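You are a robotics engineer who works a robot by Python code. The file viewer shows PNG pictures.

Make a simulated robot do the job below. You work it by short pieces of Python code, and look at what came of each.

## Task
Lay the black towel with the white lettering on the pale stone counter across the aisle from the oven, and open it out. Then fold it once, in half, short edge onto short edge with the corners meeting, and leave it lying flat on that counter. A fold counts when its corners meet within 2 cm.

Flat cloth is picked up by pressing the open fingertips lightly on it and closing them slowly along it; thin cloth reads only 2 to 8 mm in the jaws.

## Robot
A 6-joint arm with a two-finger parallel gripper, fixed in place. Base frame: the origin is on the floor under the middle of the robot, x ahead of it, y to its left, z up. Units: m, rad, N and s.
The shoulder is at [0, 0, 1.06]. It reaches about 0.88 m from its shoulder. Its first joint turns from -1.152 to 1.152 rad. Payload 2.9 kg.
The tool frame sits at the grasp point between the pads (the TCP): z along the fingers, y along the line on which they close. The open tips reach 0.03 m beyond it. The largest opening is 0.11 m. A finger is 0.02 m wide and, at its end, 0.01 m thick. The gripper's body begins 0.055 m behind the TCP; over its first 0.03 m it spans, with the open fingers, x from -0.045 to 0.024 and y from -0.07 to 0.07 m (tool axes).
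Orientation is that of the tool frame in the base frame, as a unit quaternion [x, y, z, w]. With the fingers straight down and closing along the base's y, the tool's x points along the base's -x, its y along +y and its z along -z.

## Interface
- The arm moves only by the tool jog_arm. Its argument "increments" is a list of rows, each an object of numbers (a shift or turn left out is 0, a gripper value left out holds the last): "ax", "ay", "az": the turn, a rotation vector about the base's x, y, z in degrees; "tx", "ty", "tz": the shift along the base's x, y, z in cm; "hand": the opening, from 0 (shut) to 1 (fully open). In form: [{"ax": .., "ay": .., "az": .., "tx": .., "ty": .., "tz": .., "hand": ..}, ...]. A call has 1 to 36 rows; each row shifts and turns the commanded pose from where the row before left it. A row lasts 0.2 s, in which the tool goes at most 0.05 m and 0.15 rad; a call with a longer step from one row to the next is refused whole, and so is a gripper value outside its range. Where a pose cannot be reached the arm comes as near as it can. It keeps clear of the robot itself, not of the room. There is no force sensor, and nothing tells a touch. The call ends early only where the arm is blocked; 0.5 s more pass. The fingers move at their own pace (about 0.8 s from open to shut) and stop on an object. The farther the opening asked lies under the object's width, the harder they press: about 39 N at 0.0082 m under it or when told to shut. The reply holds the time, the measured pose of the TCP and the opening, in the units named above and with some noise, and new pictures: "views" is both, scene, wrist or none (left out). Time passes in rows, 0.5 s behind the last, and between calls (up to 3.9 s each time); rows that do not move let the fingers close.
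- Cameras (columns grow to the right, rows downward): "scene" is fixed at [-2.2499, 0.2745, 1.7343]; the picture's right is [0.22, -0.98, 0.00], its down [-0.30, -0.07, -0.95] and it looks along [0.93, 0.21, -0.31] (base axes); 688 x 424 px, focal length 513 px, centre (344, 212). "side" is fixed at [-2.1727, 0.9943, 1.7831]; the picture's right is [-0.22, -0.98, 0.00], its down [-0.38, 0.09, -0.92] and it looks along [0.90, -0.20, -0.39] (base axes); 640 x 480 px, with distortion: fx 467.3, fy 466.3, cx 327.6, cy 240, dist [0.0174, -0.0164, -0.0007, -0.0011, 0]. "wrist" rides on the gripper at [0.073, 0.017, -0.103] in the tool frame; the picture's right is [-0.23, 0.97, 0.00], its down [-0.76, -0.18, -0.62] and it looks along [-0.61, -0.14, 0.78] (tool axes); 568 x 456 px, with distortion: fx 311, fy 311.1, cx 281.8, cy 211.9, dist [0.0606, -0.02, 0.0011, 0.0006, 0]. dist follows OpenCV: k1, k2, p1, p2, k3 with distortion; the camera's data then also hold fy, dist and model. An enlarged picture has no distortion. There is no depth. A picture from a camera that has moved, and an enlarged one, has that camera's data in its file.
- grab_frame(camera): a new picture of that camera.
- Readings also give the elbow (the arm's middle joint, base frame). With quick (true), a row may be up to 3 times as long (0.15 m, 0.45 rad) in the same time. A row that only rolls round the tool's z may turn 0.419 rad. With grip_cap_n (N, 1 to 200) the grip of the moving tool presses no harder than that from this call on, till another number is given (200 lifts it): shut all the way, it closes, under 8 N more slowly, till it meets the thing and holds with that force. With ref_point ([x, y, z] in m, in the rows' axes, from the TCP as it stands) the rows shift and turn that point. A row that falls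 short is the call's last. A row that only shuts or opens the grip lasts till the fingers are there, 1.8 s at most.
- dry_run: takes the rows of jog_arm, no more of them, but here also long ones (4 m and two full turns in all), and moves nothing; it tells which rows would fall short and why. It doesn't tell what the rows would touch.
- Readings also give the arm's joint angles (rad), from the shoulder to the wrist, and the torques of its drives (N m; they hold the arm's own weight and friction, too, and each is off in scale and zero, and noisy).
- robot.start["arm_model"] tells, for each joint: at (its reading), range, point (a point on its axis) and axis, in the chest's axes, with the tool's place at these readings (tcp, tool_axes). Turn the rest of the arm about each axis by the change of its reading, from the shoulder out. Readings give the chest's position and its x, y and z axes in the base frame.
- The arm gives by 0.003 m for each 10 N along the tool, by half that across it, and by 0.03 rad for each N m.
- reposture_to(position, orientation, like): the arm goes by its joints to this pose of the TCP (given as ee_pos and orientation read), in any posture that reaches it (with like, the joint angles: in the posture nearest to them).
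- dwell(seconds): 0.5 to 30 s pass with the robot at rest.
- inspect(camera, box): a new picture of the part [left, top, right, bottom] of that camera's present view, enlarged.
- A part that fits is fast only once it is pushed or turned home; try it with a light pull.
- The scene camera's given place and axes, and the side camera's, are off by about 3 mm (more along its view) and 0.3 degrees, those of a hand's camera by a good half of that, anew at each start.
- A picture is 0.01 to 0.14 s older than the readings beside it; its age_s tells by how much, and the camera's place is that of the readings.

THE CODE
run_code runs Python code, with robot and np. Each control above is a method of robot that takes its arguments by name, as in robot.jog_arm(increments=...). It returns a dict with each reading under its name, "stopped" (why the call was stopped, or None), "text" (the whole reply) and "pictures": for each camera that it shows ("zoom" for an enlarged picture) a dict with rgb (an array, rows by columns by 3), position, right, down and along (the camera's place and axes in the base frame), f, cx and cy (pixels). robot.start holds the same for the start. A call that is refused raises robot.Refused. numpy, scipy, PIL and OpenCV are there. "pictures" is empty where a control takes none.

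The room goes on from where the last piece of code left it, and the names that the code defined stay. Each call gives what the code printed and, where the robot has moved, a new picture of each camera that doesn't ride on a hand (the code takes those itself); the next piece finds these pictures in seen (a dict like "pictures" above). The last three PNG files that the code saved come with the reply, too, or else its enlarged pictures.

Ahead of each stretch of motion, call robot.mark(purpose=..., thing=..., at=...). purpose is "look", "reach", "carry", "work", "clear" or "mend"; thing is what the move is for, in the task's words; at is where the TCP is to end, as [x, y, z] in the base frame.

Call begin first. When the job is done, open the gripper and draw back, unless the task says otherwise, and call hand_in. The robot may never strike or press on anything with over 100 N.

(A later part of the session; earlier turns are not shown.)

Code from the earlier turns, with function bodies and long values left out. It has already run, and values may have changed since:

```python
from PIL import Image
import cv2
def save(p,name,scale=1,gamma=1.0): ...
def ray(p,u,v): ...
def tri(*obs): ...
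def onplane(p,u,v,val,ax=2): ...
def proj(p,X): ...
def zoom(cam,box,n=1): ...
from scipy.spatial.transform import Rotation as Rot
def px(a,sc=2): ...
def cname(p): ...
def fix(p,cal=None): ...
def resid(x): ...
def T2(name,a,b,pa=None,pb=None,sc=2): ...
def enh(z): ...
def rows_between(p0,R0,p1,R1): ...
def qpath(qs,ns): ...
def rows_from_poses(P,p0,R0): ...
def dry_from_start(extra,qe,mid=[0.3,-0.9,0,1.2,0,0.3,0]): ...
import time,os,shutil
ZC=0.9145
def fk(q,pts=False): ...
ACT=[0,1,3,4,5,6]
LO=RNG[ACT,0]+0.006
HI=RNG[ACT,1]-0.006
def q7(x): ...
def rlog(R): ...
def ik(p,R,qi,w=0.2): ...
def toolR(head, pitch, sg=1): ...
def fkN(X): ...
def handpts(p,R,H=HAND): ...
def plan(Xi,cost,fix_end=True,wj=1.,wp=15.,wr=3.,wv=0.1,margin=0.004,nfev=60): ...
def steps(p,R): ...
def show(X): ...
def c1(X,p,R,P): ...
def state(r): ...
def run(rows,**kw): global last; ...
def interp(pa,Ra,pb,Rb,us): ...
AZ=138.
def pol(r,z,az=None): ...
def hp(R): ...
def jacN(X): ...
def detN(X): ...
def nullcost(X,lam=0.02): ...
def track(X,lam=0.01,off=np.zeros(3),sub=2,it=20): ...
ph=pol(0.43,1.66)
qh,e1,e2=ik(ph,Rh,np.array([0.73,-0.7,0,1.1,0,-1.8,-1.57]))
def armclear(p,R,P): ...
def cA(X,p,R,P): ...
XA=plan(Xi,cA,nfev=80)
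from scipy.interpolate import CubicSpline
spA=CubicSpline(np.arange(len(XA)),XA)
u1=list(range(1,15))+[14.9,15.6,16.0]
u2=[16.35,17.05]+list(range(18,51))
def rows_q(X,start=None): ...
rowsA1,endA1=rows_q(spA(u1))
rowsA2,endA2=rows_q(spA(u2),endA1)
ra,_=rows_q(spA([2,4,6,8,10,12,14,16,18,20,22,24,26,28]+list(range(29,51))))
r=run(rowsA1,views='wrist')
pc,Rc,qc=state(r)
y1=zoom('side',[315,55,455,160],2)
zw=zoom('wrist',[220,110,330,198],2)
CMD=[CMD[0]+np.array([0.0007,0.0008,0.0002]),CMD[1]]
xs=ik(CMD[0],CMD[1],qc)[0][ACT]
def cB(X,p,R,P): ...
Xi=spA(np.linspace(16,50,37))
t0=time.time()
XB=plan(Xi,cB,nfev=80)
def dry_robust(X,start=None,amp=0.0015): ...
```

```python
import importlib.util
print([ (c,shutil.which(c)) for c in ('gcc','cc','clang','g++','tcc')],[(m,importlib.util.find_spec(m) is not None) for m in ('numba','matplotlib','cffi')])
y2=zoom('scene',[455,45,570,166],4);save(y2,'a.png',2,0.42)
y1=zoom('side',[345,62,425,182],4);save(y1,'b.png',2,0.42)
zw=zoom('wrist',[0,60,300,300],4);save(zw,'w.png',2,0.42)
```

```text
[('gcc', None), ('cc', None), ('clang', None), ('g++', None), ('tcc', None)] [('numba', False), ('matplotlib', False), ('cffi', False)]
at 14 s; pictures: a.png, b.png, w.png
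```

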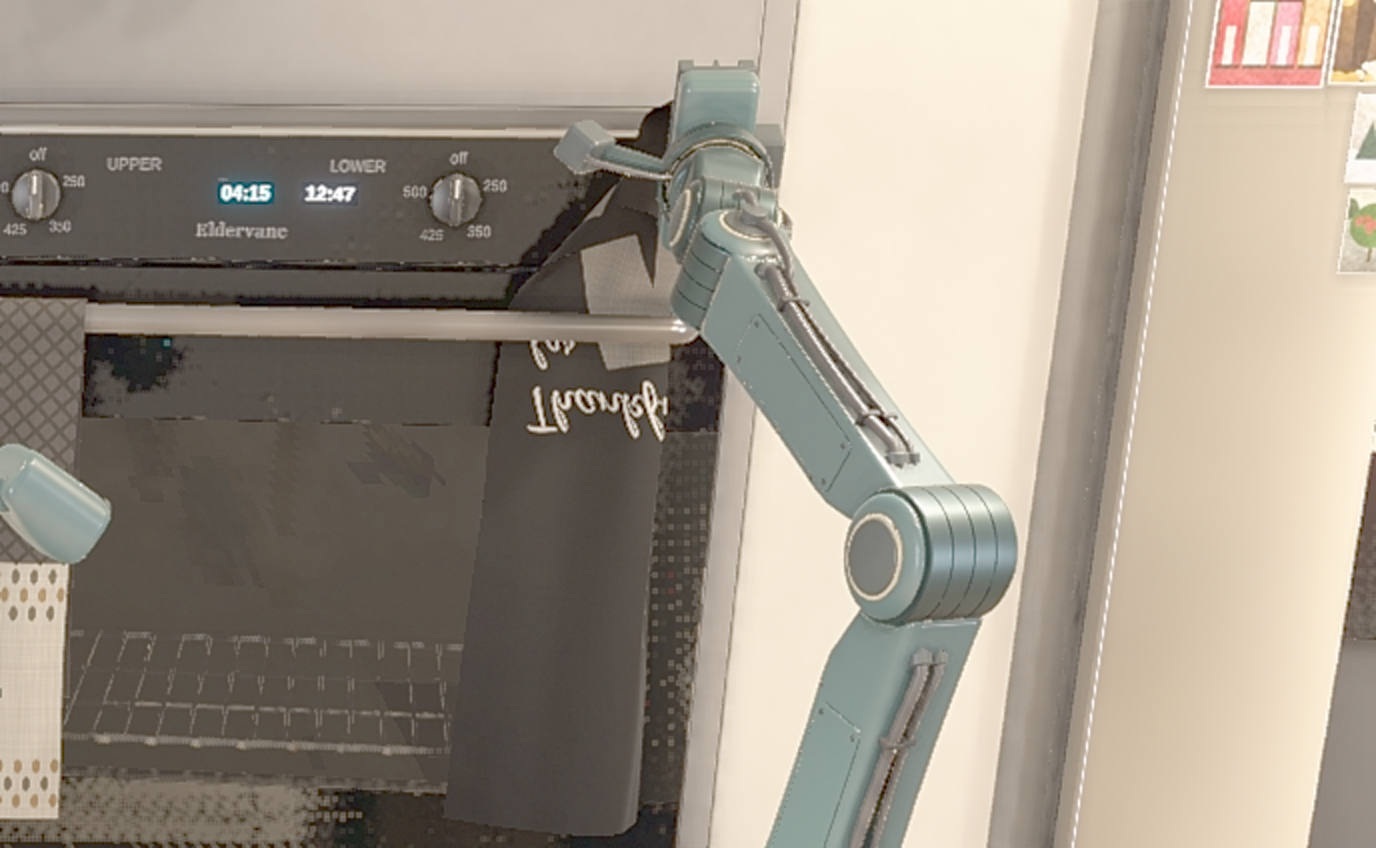

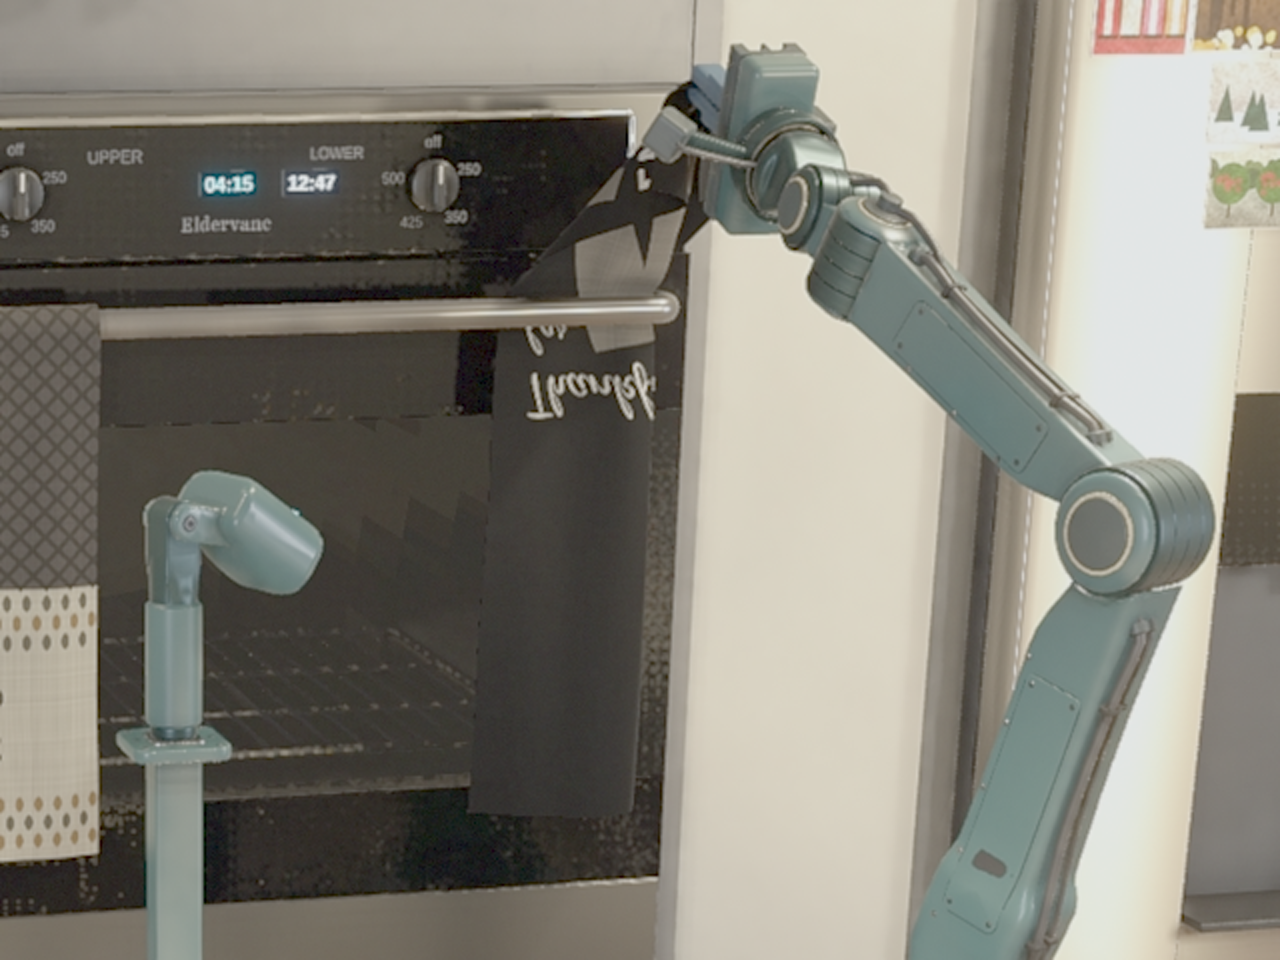

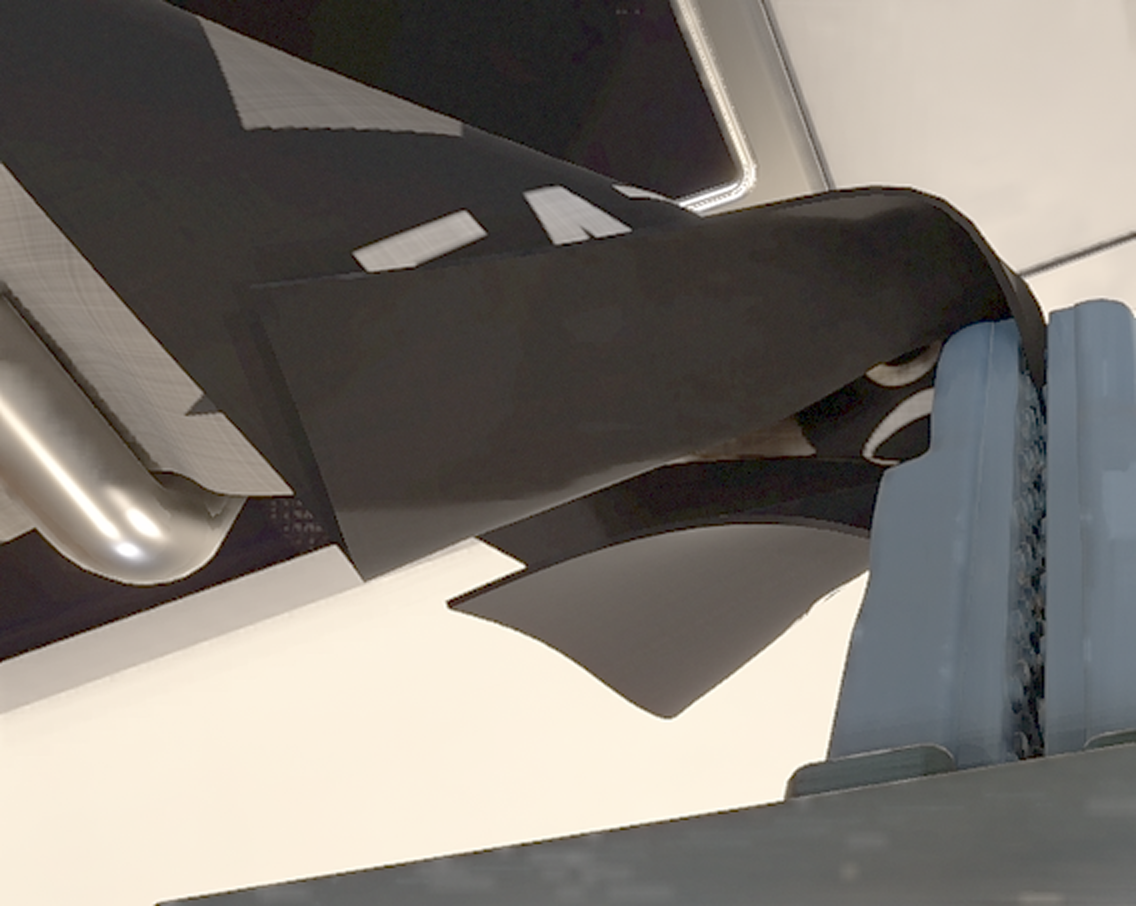

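```python
LT=0.592;LH=0.578
def chain_sim(tipfun,T,par,n=20,dt=0.001,rec=None,x0=None):
    # tipfun(t)->(B,2) r,z ; par: dict of arrays (B,) k,c,mu,cb
    h=LH/n;tp=tipfun(0.);B=len(tp)
    X=np.repeat(tp[:,0:1],n+1,1).astype(np.float32);Z=(tp[:,1:2]-h*np.arange(n+1)[None]).astype(np.float32)
    if x0 is not None: X=x0[0].astype(np.float32).copy();Z=x0[1].astype(np.float32).copy()
    VX=np.zeros_like(X);VZ=np.zeros_like(X)
    k,c,mu,cb=[np.asarray(par[a],np.float32).reshape(-1,1) for a in ('k','c','mu','cb')];kb=9.81*cb**3/h**4
    out=[];w=np.ones(n+1,np.float32);w[0]=0
    for s_ in range(int(T/dt)):
        tx=np.gradient(X,axis=1);tz=np.gradient(Z,axis=1);l=np.hypot(tx,tz)+1e-9;nx=-tz/l;nz=tx/l
        vn=VX*nx+VZ*nz;f=-k*np.abs(vn)*vn
        ax=f*nx-c*VX;az=f*nz-c*VZ-9.81
        for A,Pp,V in ((ax,X,VX),(az,Z,VZ)):
            d=np.diff(Pp+0.004*V,2,axis=1)*kb;A[:,:-2]-=d;A[:,1:-1]+=2*d;A[:,2:]-=d
        Xo,Zo=X,Z;X=X+dt*(VX+dt*ax);Z=Z+dt*(VZ+dt*az)
        tp=tipfun((s_+1)*dt);X[:,0]=tp[:,0];Z[:,0]=tp[:,1]
        for it in range(2):
          for o in (0,1):
            dx=X[:,o+1::2]-X[:,o:n:2];dz=Z[:,o+1::2]-Z[:,o:n:2];l=np.hypot(dx,dz)+1e-9
            wa=w[o:n:2];wb=w[o+1::2];g=(l-h)/l/(wa+wb)
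            X[:,o:n:2]+=wa*g*dx;Z[:,o:n:2]+=wa*g*dz;X[:,o+1::2]-=wb*g*dx;Z[:,o+1::2]-=wb*g*dz
        pen=np.where((X>0.44)&(Z>ZC-0.03),np.maximum(ZC+0.001-Z,0),0);pen[:,0]=0;Z=Z+pen
        sx=X-Xo;X=X-np.clip(sx,-mu*pen,mu*pen)
        VX=(X-Xo)/dt;VZ=(Z-Zo)/dt
        if rec and s_%rec==0: out.append((X.copy(),Z.copy()))
    return X,Z,out
def planar(Q):
    # Q (...,3): q2,q4,q6 -> tcp r,z (r positive backward), pitch
    sh=Q.shape[:-1];Q=Q.reshape(-1,3);X=np.zeros((len(Q),6));X[:,1]=Q[:,0];X[:,2]=Q[:,1];X[:,4]=Q[:,2]
    p,R,_=fkN(X);z=R[:,:,2]
    return np.stack([-p[:,0],p[:,2],np.arctan2(z[:,2],-z[:,0])],1).reshape(*sh,3)
def tips2(W): return np.stack([W[...,0]+0.03*np.cos(W[...,2]),W[...,1]+0.03*np.sin(W[...,2])],-1)
def lagged(W,T,tau=0.08,dt=0.001):
    # W (B,rows+1,3) at 0.2 s -> tips at dt
    t=np.arange(int(T/dt)+2)*dt;u=np.minimum(t/0.2,W.shape[1]-1-1e-9);i=u.astype(int);f=(u-i)[None,:,None]
    tp=tips2(W[:,i]*(1-f)+W[:,i+1]*f)
    from scipy.signal import lfilter
    a=dt/(tau+dt);t0_=tp[:,:1];tp=lfilter([a],[1,a-1],tp-t0_,axis=1);tp=lfilter([a],[1,a-1],tp,axis=1)+t0_
    return tp
def limit_rows(Q,vmax=0.147,wmax=0.44,jmax=0.45):
    Q=Q.copy();lo=LO[[1,2,4]];hi=HI[[1,2,4]];Q=np.clip(Q,lo,hi);Wp=planar(Q[:,0])
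    for i in range(1,Q.shape[1]):
        for it in range(2):
            W=planar(Q[:,i]);d=Q[:,i]-Q[:,i-1]
            sc=np.maximum.reduce([np.hypot(*(W-Wp)[:,:2].T)/vmax,np.abs(W[:,2]-Wp[:,2])/wmax,np.abs(d).max(1)/jmax,np.ones(len(d))]);Q[:,i]=Q[:,i-1]+d/sc[:,None]
        Wp=planar(Q[:,i])
    return Q
def pik(r,z,pit):
    q,e1,e2=ik(pol(r,z),toolR(AZ,pit,1),np.array([0.73,-0.9,0,0.9,0,-1.3,-1.57]));return q[[1,3,5]],e1
qlow=np.array([-1.46,0.041,-1.66])
print(planar(qlow[None]))
PARS={'nodrag':dict(k=0,c=0.1,mu=0.4,cb=0.015),'mid':dict(k=1.0,c=0.5,mu=0.4,cb=0.015),'drag':dict(k=3.5,c=0.3,mu=0.4,cb=0.015)}
def cem(start,par,iters=8,B=96,nr=8,seed=0,mean=None,sd=0.12):
    rg=np.random.default_rng(seed);qs_,e=pik(*start)
    if mean is None: mean=np.array(qpath([qs_,pik(0.80,1.42,10)[0],pik(0.87,1.12,-10)[0],qlow],[3,3,nr-6]))
    for it in range(iters):
        nz=np.cumsum(rg.normal(size=(B,nr,3)),1)*0.5+rg.normal(size=(B,nr,3))*0.5;nz[0]=0
        Q=np.concatenate([np.tile(qs_,(B,1,1)),mean+nz*sd*np.array([1,1.3,1.5]),np.tile(qlow,(B,3,1))],1);Q=limit_rows(Q)
        W=planar(Q);T=0.2*(nr+3)+0.4;tp=lagged(W,T,dt=0.002)
        X,Z,_=chain_sim(lambda t:tp[:,int(round(t/0.002))],T,par,dt=0.002)
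        sc=X[:,-1]-0.01*np.maximum(np.degrees(W[:,:,2]).max(1)-35,0)
        o=np.argsort(-sc)[:B//8];mean=Q[o,1:nr+1].mean(0);sd*=0.8
    return X[o[0],-1],Q[o[0]],W[o[0]]
t0=time.time()
for nm in PARS:
    for st in [(0.43,1.66,0),(0.45,1.53,0)]:
        a,Q,W=cem(st,PARS[nm]);print(nm,st,'A at',a,round(time.time()-t0));print(np.round(tips2(W).T,2),np.round(np.degrees(W[:,2])))
```

```text
[[ 0.688   0.9475 -1.5083]]
nodrag (0.43, 1.66, 0) A at 1.1230015 9
[[0.46 0.53 0.66 0.77 0.8  0.85 0.89 0.89 0.86 0.78 0.69 0.69]
 [1.66 1.68 1.6  1.51 1.49 1.4  1.25 1.13 1.05 0.96 0.92 0.92]] [ -0.  11.   9.   9.  24.  22.   7. -15. -36. -61. -86. -86.]
nodrag (0.45, 1.53, 0) A at 1.1284273 16
[[0.48 0.51 0.65 0.76 0.78 0.83 0.88 0.88 0.83 0.77 0.69 0.69]
 [1.53 1.61 1.56 1.46 1.51 1.43 1.28 1.18 1.11 0.99 0.92 0.92]] [ -0.  13.   6.  -0.  16.  15.   3. -17. -39. -65. -86. -86.]
mid (0.43, 1.66, 0) A at 1.0244616 24
[[0.46 0.54 0.66 0.77 0.79 0.81 0.86 0.88 0.84 0.78 0.69 0.69]
 [1.66 1.65 1.57 1.48 1.5  1.47 1.33 1.2  1.11 1.   0.92 0.92]] [ -0.   4.   1.   2.  20.  19.   6. -15. -36. -61. -86. -86.]
mid (0.45, 1.53, 0) A at 1.0407138 32
[[0.48 0.51 0.64 0.76 0.79 0.8  0.86 0.88 0.85 0.8  0.73 0.69]
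 [1.53 1.61 1.56 1.47 1.5  1.49 1.35 1.24 1.19 1.05 0.95 0.92]] [ -0.  15.   8.   4.  18.  25.  13.  -7. -26. -52. -77. -86.]
drag (0.43, 1.66, 0) A at 0.98135865 40
[[0.46 0.52 0.65 0.75 0.83 0.77 0.83 0.86 0.83 0.81 0.74 0.69]
 [1.66 1.68 1.63 1.52 1.41 1.55 1.43 1.33 1.27 1.11 0.98 0.92]] [ -0.  11.  12.   9.  10.  30.  19.   0. -22. -46. -72. -86.]
drag (0.45, 1.53, 0) A at 0.98175526 50
[[0.48 0.52 0.64 0.76 0.83 0.78 0.81 0.86 0.83 0.82 0.76 0.69]
 [1.53 1.6  1.59 1.5  1.42 1.53 1.47 1.32 1.31 1.16 1.01 0.92]] [ -0.  13.  12.   7.   9.  27.  22.   2. -15. -39. -64. -86.]
at 14 s; pictures: none, as the robot has not moved
```

```python
AZ=128.
Rh=toolR(AZ,6,1);ph=pol(0.43,1.62)
qh,e1,e2=ik(ph,Rh,qh);print(qh,detN(qh[ACT]))
def cB(X,p,R,P):
    dp,dr=steps(p,R);h,t=hp(R);n=np.arange(len(X))
    need=np.interp(n,[0,6,12,26,32],[0.15,0.17,0.24,0.24,0.15]);d=detN(X)
    return np.r_[200*np.maximum(dp-0.048,0),80*np.maximum(dr-0.146,0),4*dp,1.5*dr,2.0*R[:,2,0],0.05*np.maximum(t-24,0),
        6*np.maximum(1.72-p[6:14,2],0),2*np.maximum(0.5-X[:,2],0),np.diff(X,1,0).ravel()*0.5,(30*nullcost(X,0.03)*np.interp(n[1:],[10,20],[1,0.4])[:,None]).ravel(),5*np.maximum(np.abs(X[:,3])-1.4,0),5*np.maximum(np.abs(X[:,0])-1.0,0),
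        15*np.maximum(need[:,None]-armclear(p,R,P),0).ravel(),10*np.maximum(np.hypot(p[:,0],p[:,1])[10:]-0.46,0),0.2*(d[4]+1.6),0.2*(d[5]-1.6)]
Xi=XB+np.linspace(0,1,37)[:,None]**3*(qh[ACT]-XB[-1])
t0=time.time();XB2=plan(Xi,cB,nfev=60);print(time.time()-t0);show(XB2);print(np.round(detN(XB2),1));print(np.round(armclear(*fkN(XB2)).min(1),2))
for off in ([0,0,0],[.0005,-.0005,0],[.001,-.001,0],[.0015,-.0015,0],[.002,-.002,0],[-.001,.001,0]):
    rw,e=rows_q(XB2[1:],[CMD[0]-np.array(off),CMD[1]]);print(off,robot.dry_run(increments=rw)['text'])
```

```text
[ 0.9075 -0.9751  0.      1.2519  0.0006 -1.7428 -1.5702] [-10.1856]
20.86819314956665
 0 [-0.51 -0.4   1.53  0.46  0.1   1.37] [0.333 0.054 1.627] hd 2 pitch 17 xtilt -0 step 0.000 0.000 maxx 0.381
 1 [-0.49 -0.42  1.51  0.48  0.12  1.34] [0.322 0.037 1.636] hd -0 pitch 18 xtilt -0 step 0.021 0.037 maxx 0.371
 2 [-0.46 -0.45  1.48  0.5   0.15  1.3 ] [0.304 0.011 1.649] hd -4 pitch 19 xtilt -0 step 0.035 0.064 maxx 0.353
 3 [-0.41 -0.49  1.45  0.53  0.18  1.25] [ 0.279 -0.021  1.665] hd -8 pitch 20 xtilt -0 step 0.043 0.083 maxx 0.329
 4 [-0.35 -0.52  1.41  0.56  0.21  1.19] [ 0.248 -0.054  1.68 ] hd -14 pitch 21 xtilt -1 step 0.047 0.097 maxx 0.298
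 5 [-0.29 -0.56  1.37  0.59  0.24  1.13] [ 0.215 -0.086  1.693] hd -20 pitch 23 xtilt -1 step 0.048 0.105 maxx 0.264
 6 [-0.22 -0.58  1.33  0.64  0.25  1.06] [ 0.179 -0.116  1.704] hd -26 pitch 24 xtilt -1 step 0.048 0.121 maxx 0.226
 7 [-0.14 -0.61  1.29  0.68  0.26  1.  ] [ 0.14  -0.143  1.711] hd -34 pitch 24 xtilt -0 step 0.048 0.132 maxx 0.184
 8 [-0.06 -0.63  1.27  0.74  0.27  0.93] [ 0.098 -0.165  1.714] hd -42 pitch 25 xtilt -0 step 0.048 0.140 maxx 0.138
 9 [ 0.02 -0.65  1.24  0.79  0.27  0.86] [ 0.053 -0.182  1.715] hd -51 pitch 25 xtilt -0 step 0.047 0.145 maxx 0.088
10 [ 0.1  -0.68  1.22  0.85  0.25  0.79] [ 0.007 -0.193  1.714] hd -59 pitch 25 xtilt 0 step 0.047 0.146 maxx 0.041
11 [ 0.18 -0.7   1.2   0.91  0.23  0.71] [-0.04  -0.198  1.712] hd -67 pitch 25 xtilt 0 step 0.047 0.146 maxx 0.012
12 [ 0.24 -0.73  1.18  0.96  0.2   0.63] [-0.087 -0.196  1.708] hd -76 pitch 25 xtilt 0 step 0.048 0.143 maxx -0.019
13 [ 0.28 -0.75  1.15  1.02  0.16  0.54] [-0.135 -0.191  1.704] hd -84 pitch 25 xtilt 0 step 0.048 0.139 maxx -0.051
14 [ 0.31 -0.78  1.13  1.07  0.1   0.44] [-0.182 -0.182  1.699] hd -91 pitch 24 xtilt 0 step 0.048 0.138 maxx -0.085
15 [ 0.31 -0.8   1.09  1.12  0.01  0.33] [-0.229 -0.173  1.695] hd -99 pitch 24 xtilt 0 step 0.048 0.137 maxx -0.120
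16 [ 0.3  -0.81  1.04  1.15 -0.09  0.21] [-0.274 -0.164  1.693] hd -107 pitch 24 xtilt 0 step 0.046 0.139 maxx -0.156
17 [ 0.28 -0.82  0.98  1.16 -0.21  0.08] [-0.317 -0.154  1.693] hd -115 pitch 25 xtilt -0 step 0.044 0.141 maxx -0.192
18 [ 0.25 -0.82  0.91  1.14 -0.34 -0.06] [-0.357 -0.144  1.695] hd -123 pitch 25 xtilt -0 step 0.042 0.143 maxx -0.227
19 [ 0.22 -0.81  0.84  1.09 -0.47 -0.21] [-0.393 -0.131  1.7  ] hd -131 pitch 25 xtilt -1 step 0.038 0.145 maxx -0.260
20 [ 0.19 -0.8   0.77  1.   -0.59 -0.38] [-0.423 -0.116  1.708] hd -140 pitch 25 xtilt -1 step 0.034 0.145 maxx -0.291
21 [ 0.16 -0.78  0.71  0.89 -0.7  -0.56] [-0.446 -0.097  1.716] hd -148 pitch 26 xtilt -1 step 0.031 0.143 maxx -0.317
22 [ 0.15 -0.77  0.67  0.76 -0.78 -0.73] [-0.46  -0.073  1.725] hd -155 pitch 26 xtilt -1 step 0.030 0.137 maxx -0.330
23 [ 0.15 -0.76  0.64  0.63 -0.84 -0.88] [-0.469 -0.043  1.733] hd -163 pitch 27 xtilt -1 step 0.032 0.129 maxx -0.335
24 [ 0.18 -0.74  0.62  0.51 -0.88 -1.02] [-0.471 -0.009  1.74 ] hd -170 pitch 27 xtilt -1 step 0.035 0.123 maxx -0.337
25 [ 0.22 -0.74  0.61  0.41 -0.92 -1.13] [-0.47   0.029  1.744] hd -177 pitch 27 xtilt -1 step 0.039 0.119 maxx -0.337
26 [ 0.27 -0.73  0.61  0.32 -0.94 -1.23] [-0.464  0.07   1.747] hd 177 pitch 27 xtilt -1 step 0.041 0.116 maxx -0.330
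27 [ 0.33 -0.74  0.62  0.25 -0.97 -1.31] [-0.455  0.112  1.748] hd 170 pitch 27 xtilt -1 step 0.043 0.115 maxx -0.317
28 [ 0.4  -0.75  0.65  0.19 -1.   -1.37] [-0.441  0.154  1.746] hd 163 pitch 26 xtilt -0 step 0.044 0.112 maxx -0.301
29 [ 0.48 -0.77  0.71  0.14 -1.05 -1.42] [-0.422  0.194  1.741] hd 157 pitch 26 xtilt -0 step 0.044 0.108 maxx -0.284
30 [ 0.55 -0.8   0.78  0.1  -1.13 -1.45] [-0.4    0.23   1.731] hd 151 pitch 24 xtilt 0 step 0.044 0.105 maxx -0.264
31 [ 0.63 -0.83  0.87  0.08 -1.23 -1.47] [-0.375  0.262  1.716] hd 145 pitch 21 xtilt 1 step 0.043 0.106 maxx -0.242
32 [ 0.71 -0.86  0.96  0.07 -1.35 -1.48] [-0.347  0.288  1.696] hd 140 pitch 18 xtilt 1 step 0.043 0.107 maxx -0.219
33 [ 0.78 -0.9   1.06  0.06 -1.48 -1.5 ] [-0.32   0.308  1.674] hd 136 pitch 14 xtilt 1 step 0.041 0.104 maxx -0.198
34 [ 0.84 -0.93  1.14  0.05 -1.6  -1.51] [-0.295  0.323  1.651] hd 132 pitch 10 xtilt 1 step 0.037 0.092 maxx -0.180
35 [ 0.88 -0.96  1.21  0.03 -1.69 -1.54] [-0.276  0.333  1.632] hd 129 pitch 8 xtilt 0 step 0.029 0.070 maxx -0.166
36 [ 0.91 -0.98  1.25  0.   -1.74 -1.57] [-0.265  0.339  1.62 ] hd 128 pitch 6 xtilt -0 step 0.017 0.037 maxx -0.157
[-10.5  -9.1  -6.8  -4.1  -1.4   1.3   3.5   5.3   7.    8.5   9.8  11.1  12.4  13.7  15.   16.2  17.   17.3  17.   16.1  14.7  12.9  11.1   9.4   8.1   7.1
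   6.4   5.9   5.6   5.2   4.3   2.5  -0.1  -3.3  -6.4  -8.8 -10.2]
[0.37 0.35 0.33 0.31 0.28 0.26 0.24 0.23 0.22 0.22 0.22 0.22 0.24 0.25 0.26 0.27 0.27 0.26 0.26 0.26 0.26 0.26 0.26 0.25 0.25 0.25 0.25 0.24 0.24 0.24 0.23
 0.22 0.22 0.2  0.19 0.18 0.17]
[0, 0, 0] would fall short: row 5, 34, 35, 36 (row 5: the arm can't take that pose from this posture; short by 0.022 m and 0.052 rad; another posture of the arm reaches the last pose)
[0.0005, -0.0005, 0] would fall short: row 5, 34, 35, 36 (row 5: the arm can't take that pose from this posture; short by 0.02 m and 0.052 rad; another posture of the arm reaches the last pose)
[0.001, -0.001, 0] every row is in reach
[0.0015, -0.0015, 0] every row is in reach
[0.002, -0.002, 0] every row is in reach
[-0.001, 0.001, 0] would fall short: row 5, 34, 35, 36 (row 5: the arm can't take that pose from this posture; short by 0.024 m and 0.052 rad; another posture of the arm reaches the last pose)
at 14 s; pictures: scene, side
```

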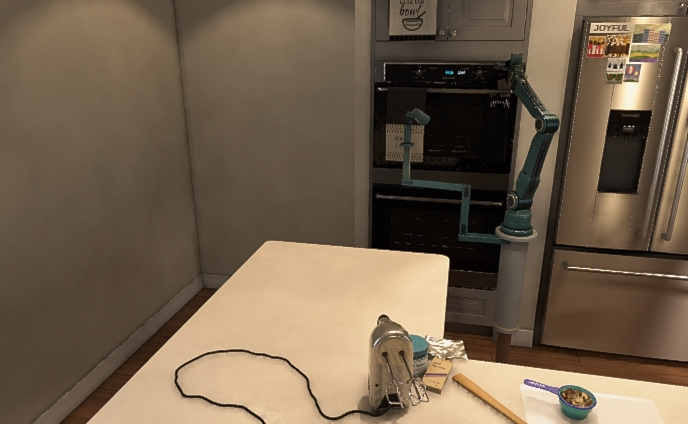

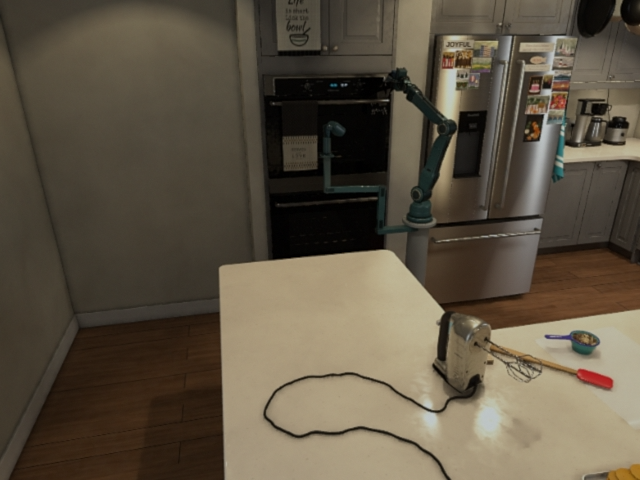

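```python
off=np.array([.0015,-.0015,0])
rw,e=rows_q(XB2[1:],[CMD[0]-off,CMD[1]])
robot.mark(purpose='carry',thing='black towel with the white lettering',at=[float(v) for v in ph])
r=run(rw,views='scene');CMD=[e[0]+off,e[1]]
FILM=[(r['t']-r['pictures']['scene'].get('age_s',0),r['pictures']['scene'])]
for i in range(24):
    g=robot.grab_frame(camera='scene');pic=g['pictures']['scene'];FILM.append((g.get('t',np.nan)-pic.get('age_s',0),pic))
print(g['text']);print(np.round([f[0] for f in FILM],2))
pc,Rc,qc=state(r);print(pc-CMD[0],np.degrees(rlog(Rc@CMD[1].T)),qc[ACT]-XB2[-1])
def sheet(film,box,cols,name,sc=1.5,gamma=0.5):
    ims=[]
    for t,p in film:
        im=(255*(p['rgb'][box[1]:box[3],box[0]:box[2]]/255.)**gamma).astype(np.uint8);im=cv2.resize(im,None,fx=sc,fy=sc,interpolation=cv2.INTER_CUBIC)
        cv2.putText(im,'%.2f'%t,(2,14),0,0.5,(255,255,0),1);ims.append(im)
    while len(ims)%cols: ims.append(ims[0]*0)
    Image.fromarray(np.vstack([np.hstack(ims[i:i+cols]) for i in range(0,len(ims),cols)])).save(name)
sheet(FILM[:21],[370,50,500,270],7,'a.png')
```

```text
t: 16.5
ee_pos: [0.2341, -0.0717, 1.6885]
orientation: [0.449, 0.335, 0.489, 0.668]
opening: 0.0018
joint angles: [0.019, -0.538, 0.0, 1.407, 0.269, 0.295, 1.375]
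joint torques: [0.59, 0.7, 0.12, -4.29, -0.21, -1.19, 0.01]
elbow: [-0.1627, 0.0045, 1.3906]
out of reach, approached as far as the arm can: row 5 (row 5: the arm can't take that pose from this posture; short by 0.026 m and 0.052 rad)
joints allow a turn about the tool's z of: [2.269, -5.061]
chest position: [-0.0004, 0.0, 1.0611]
chest axes: [[1.0, 0.0, 0.0], [0.0, 1.0, 0.0], [0.0, 0.0, 1.0]]
taken
[16.47   nan   nan   nan   nan   nan   nan   nan   nan   nan   nan   nan   nan   nan   nan   nan   nan   nan   nan   nan   nan   nan   nan   nan   nan]
[ 0.4973 -0.409   0.0685] [  16.9021  -12.4479 -144.0149] [-0.8885  0.4371  0.1551  0.2684  2.0378  2.9452]
at 17 s; pictures: scene, side, a.png
```

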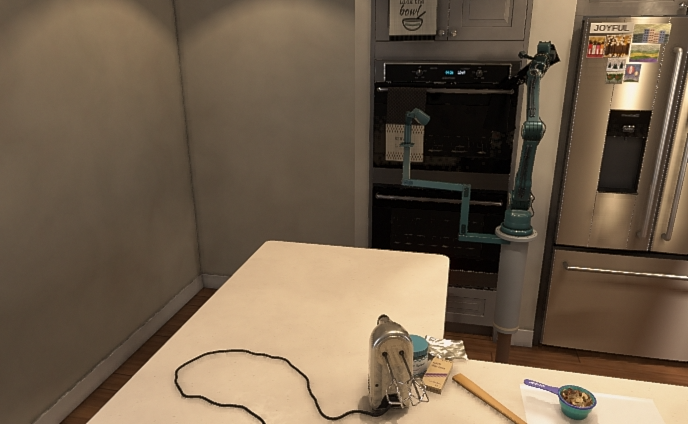

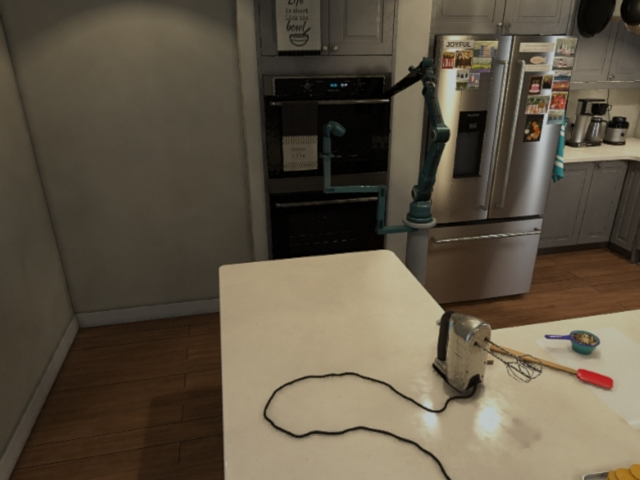

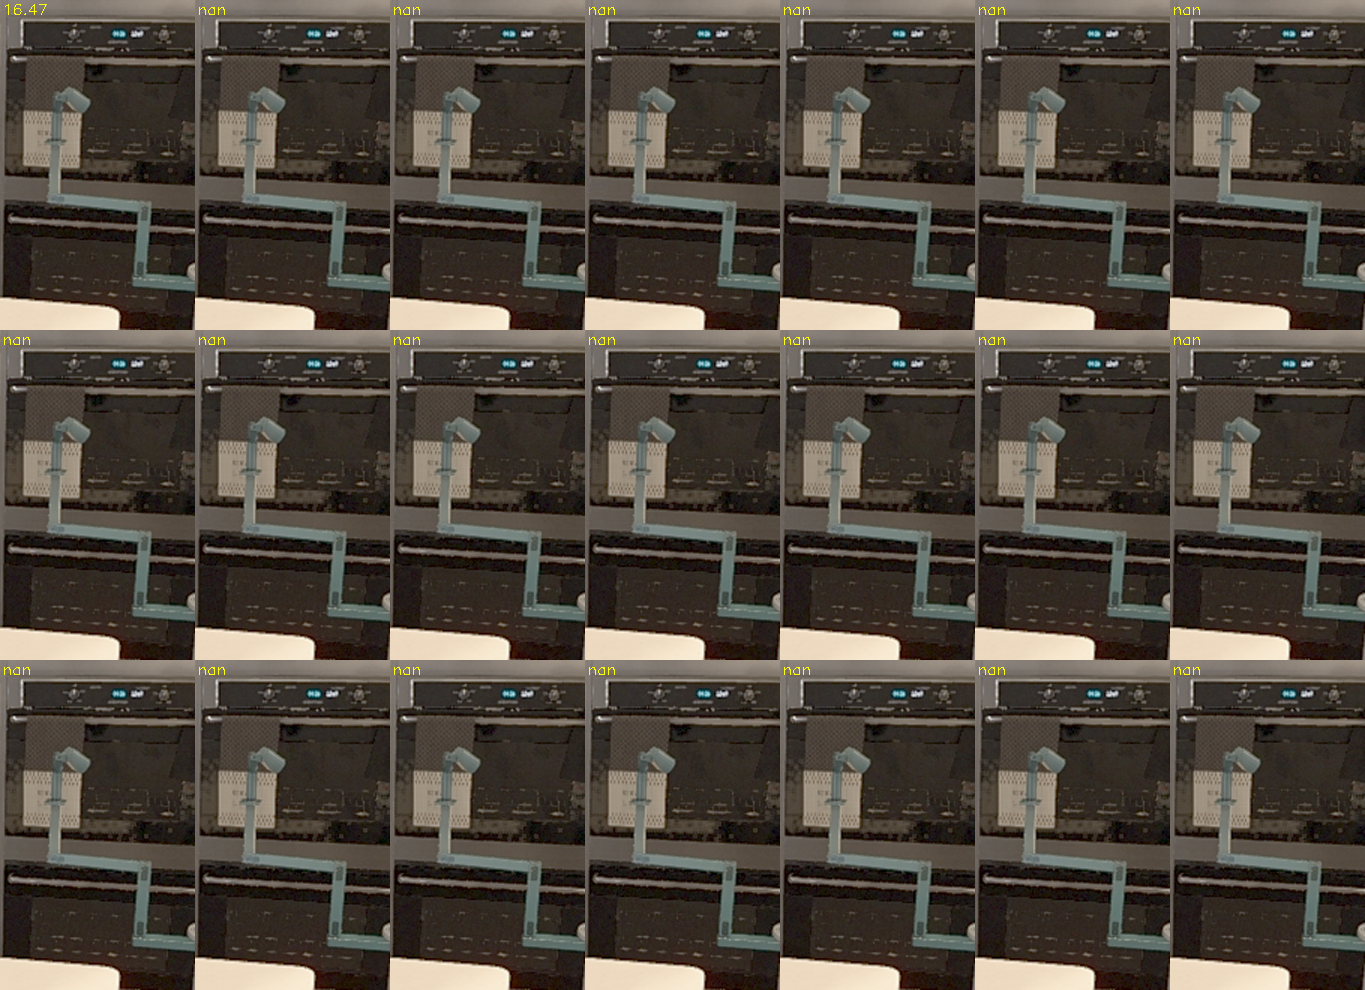

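```python
print(detN(qc[ACT]),fk(qc)[0]-pc)
y1=zoom('side',[360,45,467,125],2);save(y1,'b.png',2,0.45)
w3=robot.grab_frame(camera='wrist')['pictures']['wrist'];save(w3,'w.png',2,0.5)
for k in (10,13,16,20):
    Xl=np.array([qc[ACT]]+qpath([qc[ACT],XB2[k]],[8]));print(k);show(Xl);print(np.round(armclear(*fkN(Xl)).min(1),2))
```

```text
[0.0613] [-0.0008  0.     -0.0005]
10
 0 [ 0.02 -0.54  1.41  0.27  0.3   1.38] [ 0.233 -0.072  1.688] hd -17 pitch 22 xtilt -1 step 0.000 0.000 maxx 0.283
 1 [ 0.03 -0.56  1.38  0.34  0.29  1.3 ] [ 0.209 -0.091  1.698] hd -22 pitch 24 xtilt -1 step 0.033 0.099 maxx 0.258
 2 [ 0.04 -0.57  1.36  0.41  0.28  1.23] [ 0.183 -0.109  1.707] hd -27 pitch 25 xtilt -1 step 0.033 0.097 maxx 0.231
 3 [ 0.05 -0.59  1.34  0.49  0.28  1.15] [ 0.156 -0.127  1.713] hd -33 pitch 26 xtilt -1 step 0.033 0.095 maxx 0.202
 4 [ 0.06 -0.61  1.31  0.56  0.27  1.08] [ 0.128 -0.143  1.718] hd -38 pitch 26 xtilt -1 step 0.033 0.093 maxx 0.171
 5 [ 0.07 -0.63  1.29  0.63  0.27  1.01] [ 0.099 -0.157  1.72 ] hd -44 pitch 27 xtilt -1 step 0.033 0.092 maxx 0.138
 6 [ 0.08 -0.64  1.27  0.7   0.26  0.93] [ 0.069 -0.171  1.72 ] hd -49 pitch 26 xtilt -1 step 0.033 0.090 maxx 0.105
 7 [ 0.09 -0.66  1.24  0.78  0.26  0.86] [ 0.038 -0.183  1.718] hd -54 pitch 26 xtilt -0 step 0.033 0.088 maxx 0.070
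 8 [ 0.1  -0.68  1.22  0.85  0.25  0.79] [ 0.007 -0.193  1.714] hd -59 pitch 25 xtilt 0 step 0.033 0.086 maxx 0.041
[0.27 0.26 0.24 0.23 0.22 0.21 0.21 0.21 0.22]
13
 0 [ 0.02 -0.54  1.41  0.27  0.3   1.38] [ 0.233 -0.072  1.688] hd -17 pitch 22 xtilt -1 step 0.000 0.000 maxx 0.283
 1 [ 0.05 -0.57  1.38  0.36  0.28  1.27] [ 0.196 -0.1    1.704] hd -25 pitch 25 xtilt -1 step 0.050 0.157 maxx 0.244
 2 [ 0.08 -0.59  1.34  0.46  0.26  1.17] [ 0.154 -0.126  1.717] hd -33 pitch 27 xtilt -2 step 0.050 0.155 maxx 0.200
 3 [ 0.12 -0.62  1.31  0.55  0.24  1.06] [ 0.109 -0.147  1.725] hd -42 pitch 29 xtilt -2 step 0.050 0.153 maxx 0.151
 4 [ 0.15 -0.65  1.28  0.64  0.23  0.96] [ 0.062 -0.165  1.729] hd -51 pitch 30 xtilt -1 step 0.051 0.150 maxx 0.098
 5 [ 0.18 -0.67  1.25  0.74  0.21  0.85] [ 0.013 -0.178  1.729] hd -60 pitch 30 xtilt -1 step 0.051 0.147 maxx 0.050
 6 [ 0.22 -0.7   1.22  0.83  0.19  0.75] [-0.036 -0.187  1.725] hd -68 pitch 29 xtilt -0 step 0.051 0.144 maxx 0.018
 7 [ 0.25 -0.73  1.19  0.92  0.18  0.64] [-0.086 -0.191  1.717] hd -76 pitch 27 xtilt 0 step 0.051 0.140 maxx -0.016
 8 [ 0.28 -0.75  1.15  1.02  0.16  0.54] [-0.135 -0.191  1.704] hd -84 pitch 25 xtilt 0 step 0.050 0.137 maxx -0.051
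[0.27 0.25 0.23 0.21 0.2  0.2  0.21 0.23 0.25]
16
 0 [ 0.02 -0.54  1.41  0.27  0.3   1.38] [ 0.233 -0.072  1.688] hd -17 pitch 22 xtilt -1 step 0.000 0.000 maxx 0.283
 1 [ 0.05 -0.57  1.36  0.38  0.25  1.23] [ 0.182 -0.105  1.715] hd -27 pitch 27 xtilt -2 step 0.067 0.214 maxx 0.231
 2 [ 0.09 -0.61  1.32  0.49  0.2   1.08] [ 0.123 -0.133  1.735] hd -38 pitch 32 xtilt -3 step 0.068 0.213 maxx 0.168
 3 [ 0.13 -0.64  1.27  0.6   0.15  0.94] [ 0.059 -0.155  1.748] hd -50 pitch 35 xtilt -2 step 0.069 0.211 maxx 0.097
 4 [ 0.16 -0.68  1.22  0.71  0.1   0.79] [-0.008 -0.171  1.753] hd -63 pitch 36 xtilt -1 step 0.069 0.208 maxx 0.038
 5 [ 0.2  -0.71  1.18  0.82  0.05  0.65] [-0.076 -0.18   1.75 ] hd -75 pitch 36 xtilt 0 step 0.069 0.206 maxx -0.007
 6 [ 0.23 -0.74  1.13  0.93  0.01  0.5 ] [-0.145 -0.182  1.738] hd -87 pitch 33 xtilt 1 step 0.069 0.202 maxx -0.055
 7 [ 0.27 -0.78  1.09  1.04 -0.04  0.35] [-0.211 -0.176  1.719] hd -98 pitch 30 xtilt 1 step 0.069 0.199 maxx -0.105
 8 [ 0.3  -0.81  1.04  1.15 -0.09  0.21] [-0.274 -0.164  1.693] hd -107 pitch 24 xtilt 0 step 0.069 0.195 maxx -0.156
[0.27 0.24 0.21 0.19 0.19 0.22 0.24 0.25 0.27]
20
 0 [ 0.02 -0.54  1.41  0.27  0.3   1.38] [ 0.233 -0.072  1.688] hd -17 pitch 22 xtilt -1 step 0.000 0.000 maxx 0.283
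 1 [ 0.04 -0.57  1.33  0.36  0.18  1.16] [ 0.167 -0.098  1.739] hd -27 pitch 33 xtilt -5 step 0.087 0.298 maxx 0.218
 2 [ 0.06 -0.6   1.25  0.45  0.07  0.94] [ 0.09  -0.12   1.777] hd -40 pitch 42 xtilt -6 step 0.089 0.299 maxx 0.134
 3 [ 0.08 -0.63  1.17  0.54 -0.04  0.72] [ 0.004 -0.136  1.802] hd -57 pitch 49 xtilt -4 step 0.090 0.299 maxx 0.048
 4 [ 0.1  -0.67  1.09  0.64 -0.15  0.5 ] [-0.086 -0.146  1.811] hd -78 pitch 52 xtilt -0 step 0.091 0.300 maxx -0.008
 5 [ 0.12 -0.7   1.01  0.73 -0.26  0.28] [-0.177 -0.149  1.806] hd -99 pitch 50 xtilt 4 step 0.091 0.300 maxx -0.072
 6 [ 0.14 -0.73  0.93  0.82 -0.37  0.06] [-0.265 -0.145  1.786] hd -117 pitch 44 xtilt 6 step 0.091 0.300 maxx -0.143
 7 [ 0.16 -0.76  0.85  0.91 -0.48 -0.16] [-0.348 -0.134  1.752] hd -130 pitch 35 xtilt 5 step 0.090 0.300 maxx -0.218
 8 [ 0.19 -0.8   0.77  1.   -0.59 -0.38] [-0.423 -0.116  1.708] hd -140 pitch 25 xtilt -1 step 0.089 0.300 maxx -0.291
[0.27 0.22 0.17 0.15 0.18 0.19 0.2  0.23 0.26]
at 17 s; pictures: b.png, w.png
```

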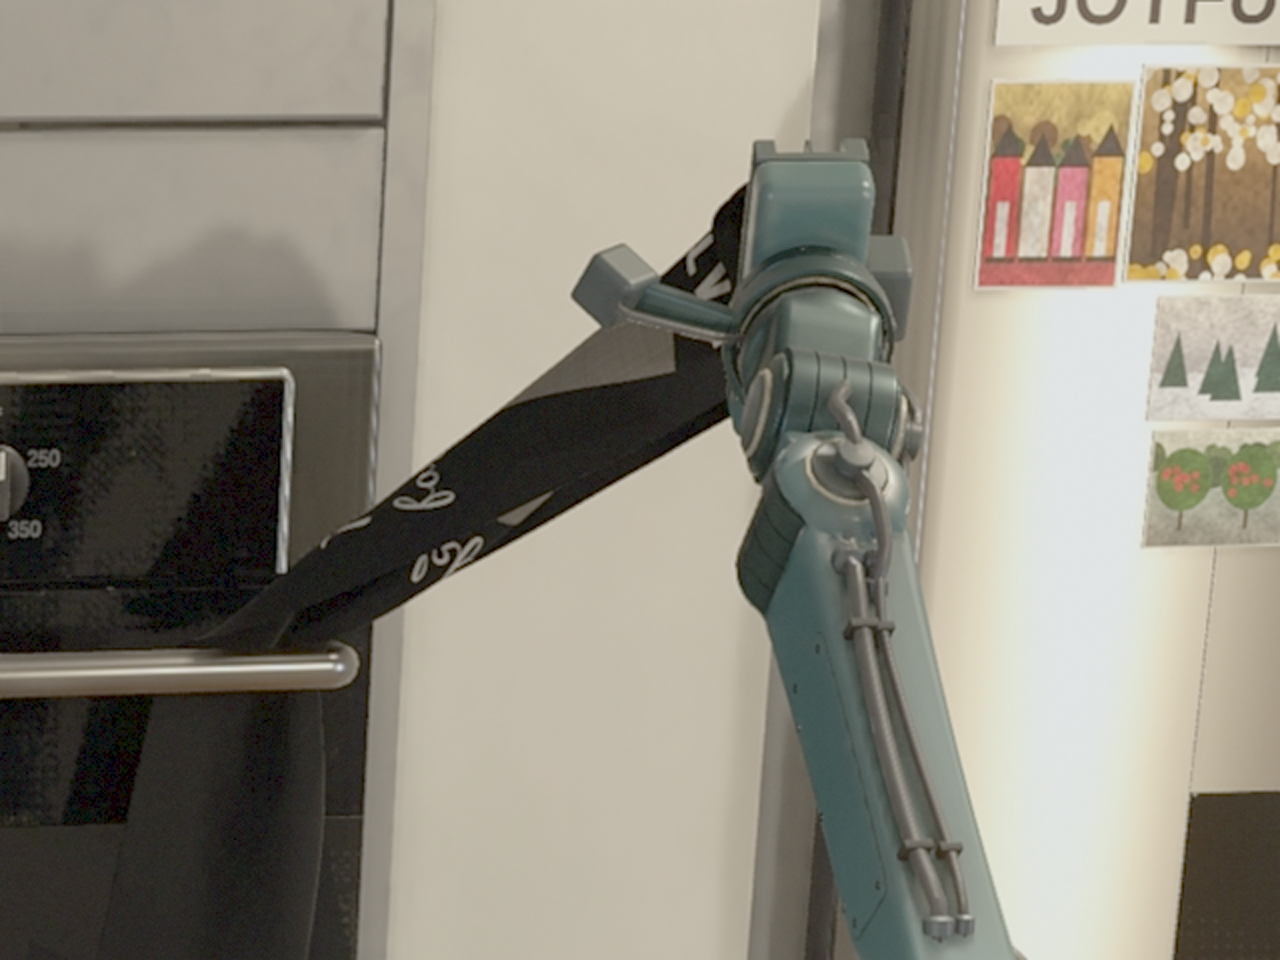

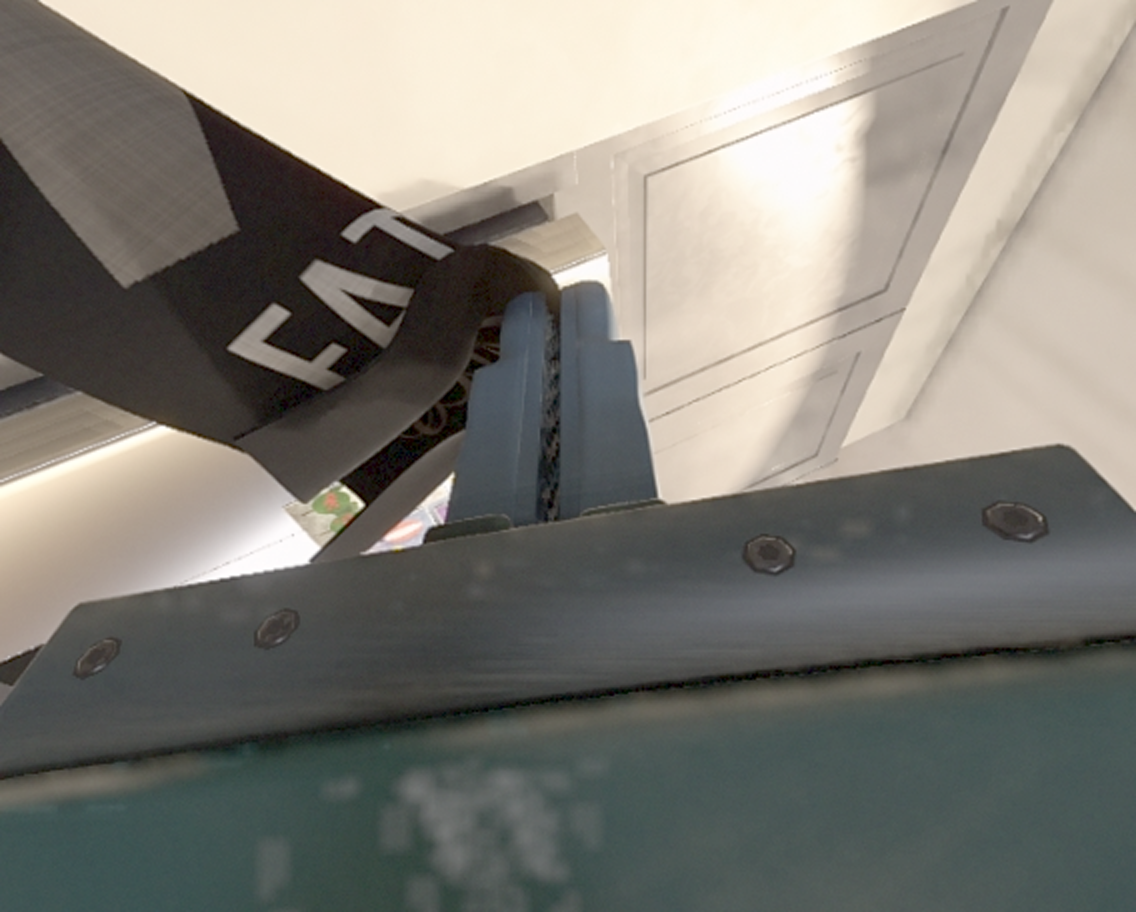

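```python
p13,R13=fk(q7(XB2[13]))
r=robot.reposture_to(position=[float(v) for v in p13],orientation=[float(v) for v in Rot.from_matrix(R13).as_quat()],like=[float(v) for v in q7(XB2[13])]);print(r['text']);last=r
CMD=[p13,R13]
FILM=[]
for i in range(40):
    g=robot.grab_frame(camera='side');pic=g['pictures']['side'];FILM.append((i,pic))
print(g.keys(),[round(f[1]['age_s'],2) for f in FILM])
pc,Rc,qc=state(r);print(pc-CMD[0],np.degrees(rlog(Rc@CMD[1].T)),qc[ACT]-XB2[13])
sheet(FILM[:20],[380,30,580,230],7,'a.png',1.0,0.7);sheet(FILM[20:],[380,30,580,230],7,'b.png',1.0,0.7)
```

```text
t: 20.1
ee_pos: [-0.1365, -0.1895, 1.7035]
orientation: [0.54, 0.027, 0.049, 0.84]
opening: 0.0018
joint angles: [0.286, -0.754, 0.0, 1.154, 1.019, 0.159, 0.539]
joint torques: [0.69, 6.07, 0.18, -1.25, -1.57, -0.52, 0.04]
elbow: [-0.2208, 0.0663, 1.3478]
chest position: [-0.0004, 0.0, 1.0611]
chest axes: [[1.0, 0.0, 0.0], [0.0, 1.0, 0.0], [0.0, 0.0, 1.0]]
dict_keys(['stopped', 'text', 'taken', 'pictures']) [0.04, 0.04, 0.03, 0.04, 0.04, 0.04, 0.03, 0.04, 0.03, 0.03, 0.03, 0.03, 0.03, 0.04, 0.03, 0.02, 0.04, 0.02, 0.02, 0.02, 0.02, 0.05, 0.04, 0.05, 0.04, 0.04, 0.04, 0.04, 0.05, 0.03, 0.03, 0.03, 0.03, 0.03, 0.03, 0.03, 0.03, 0.03, 0.03, 0.03]
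[-0.0016  0.001  -0.0005] [ 0.0112 -0.0341 -0.1389] [ 0.004   0.0004  0.      0.0011 -0.0009 -0.0002]
at 29 s; pictures: scene, side, a.png, b.png
```

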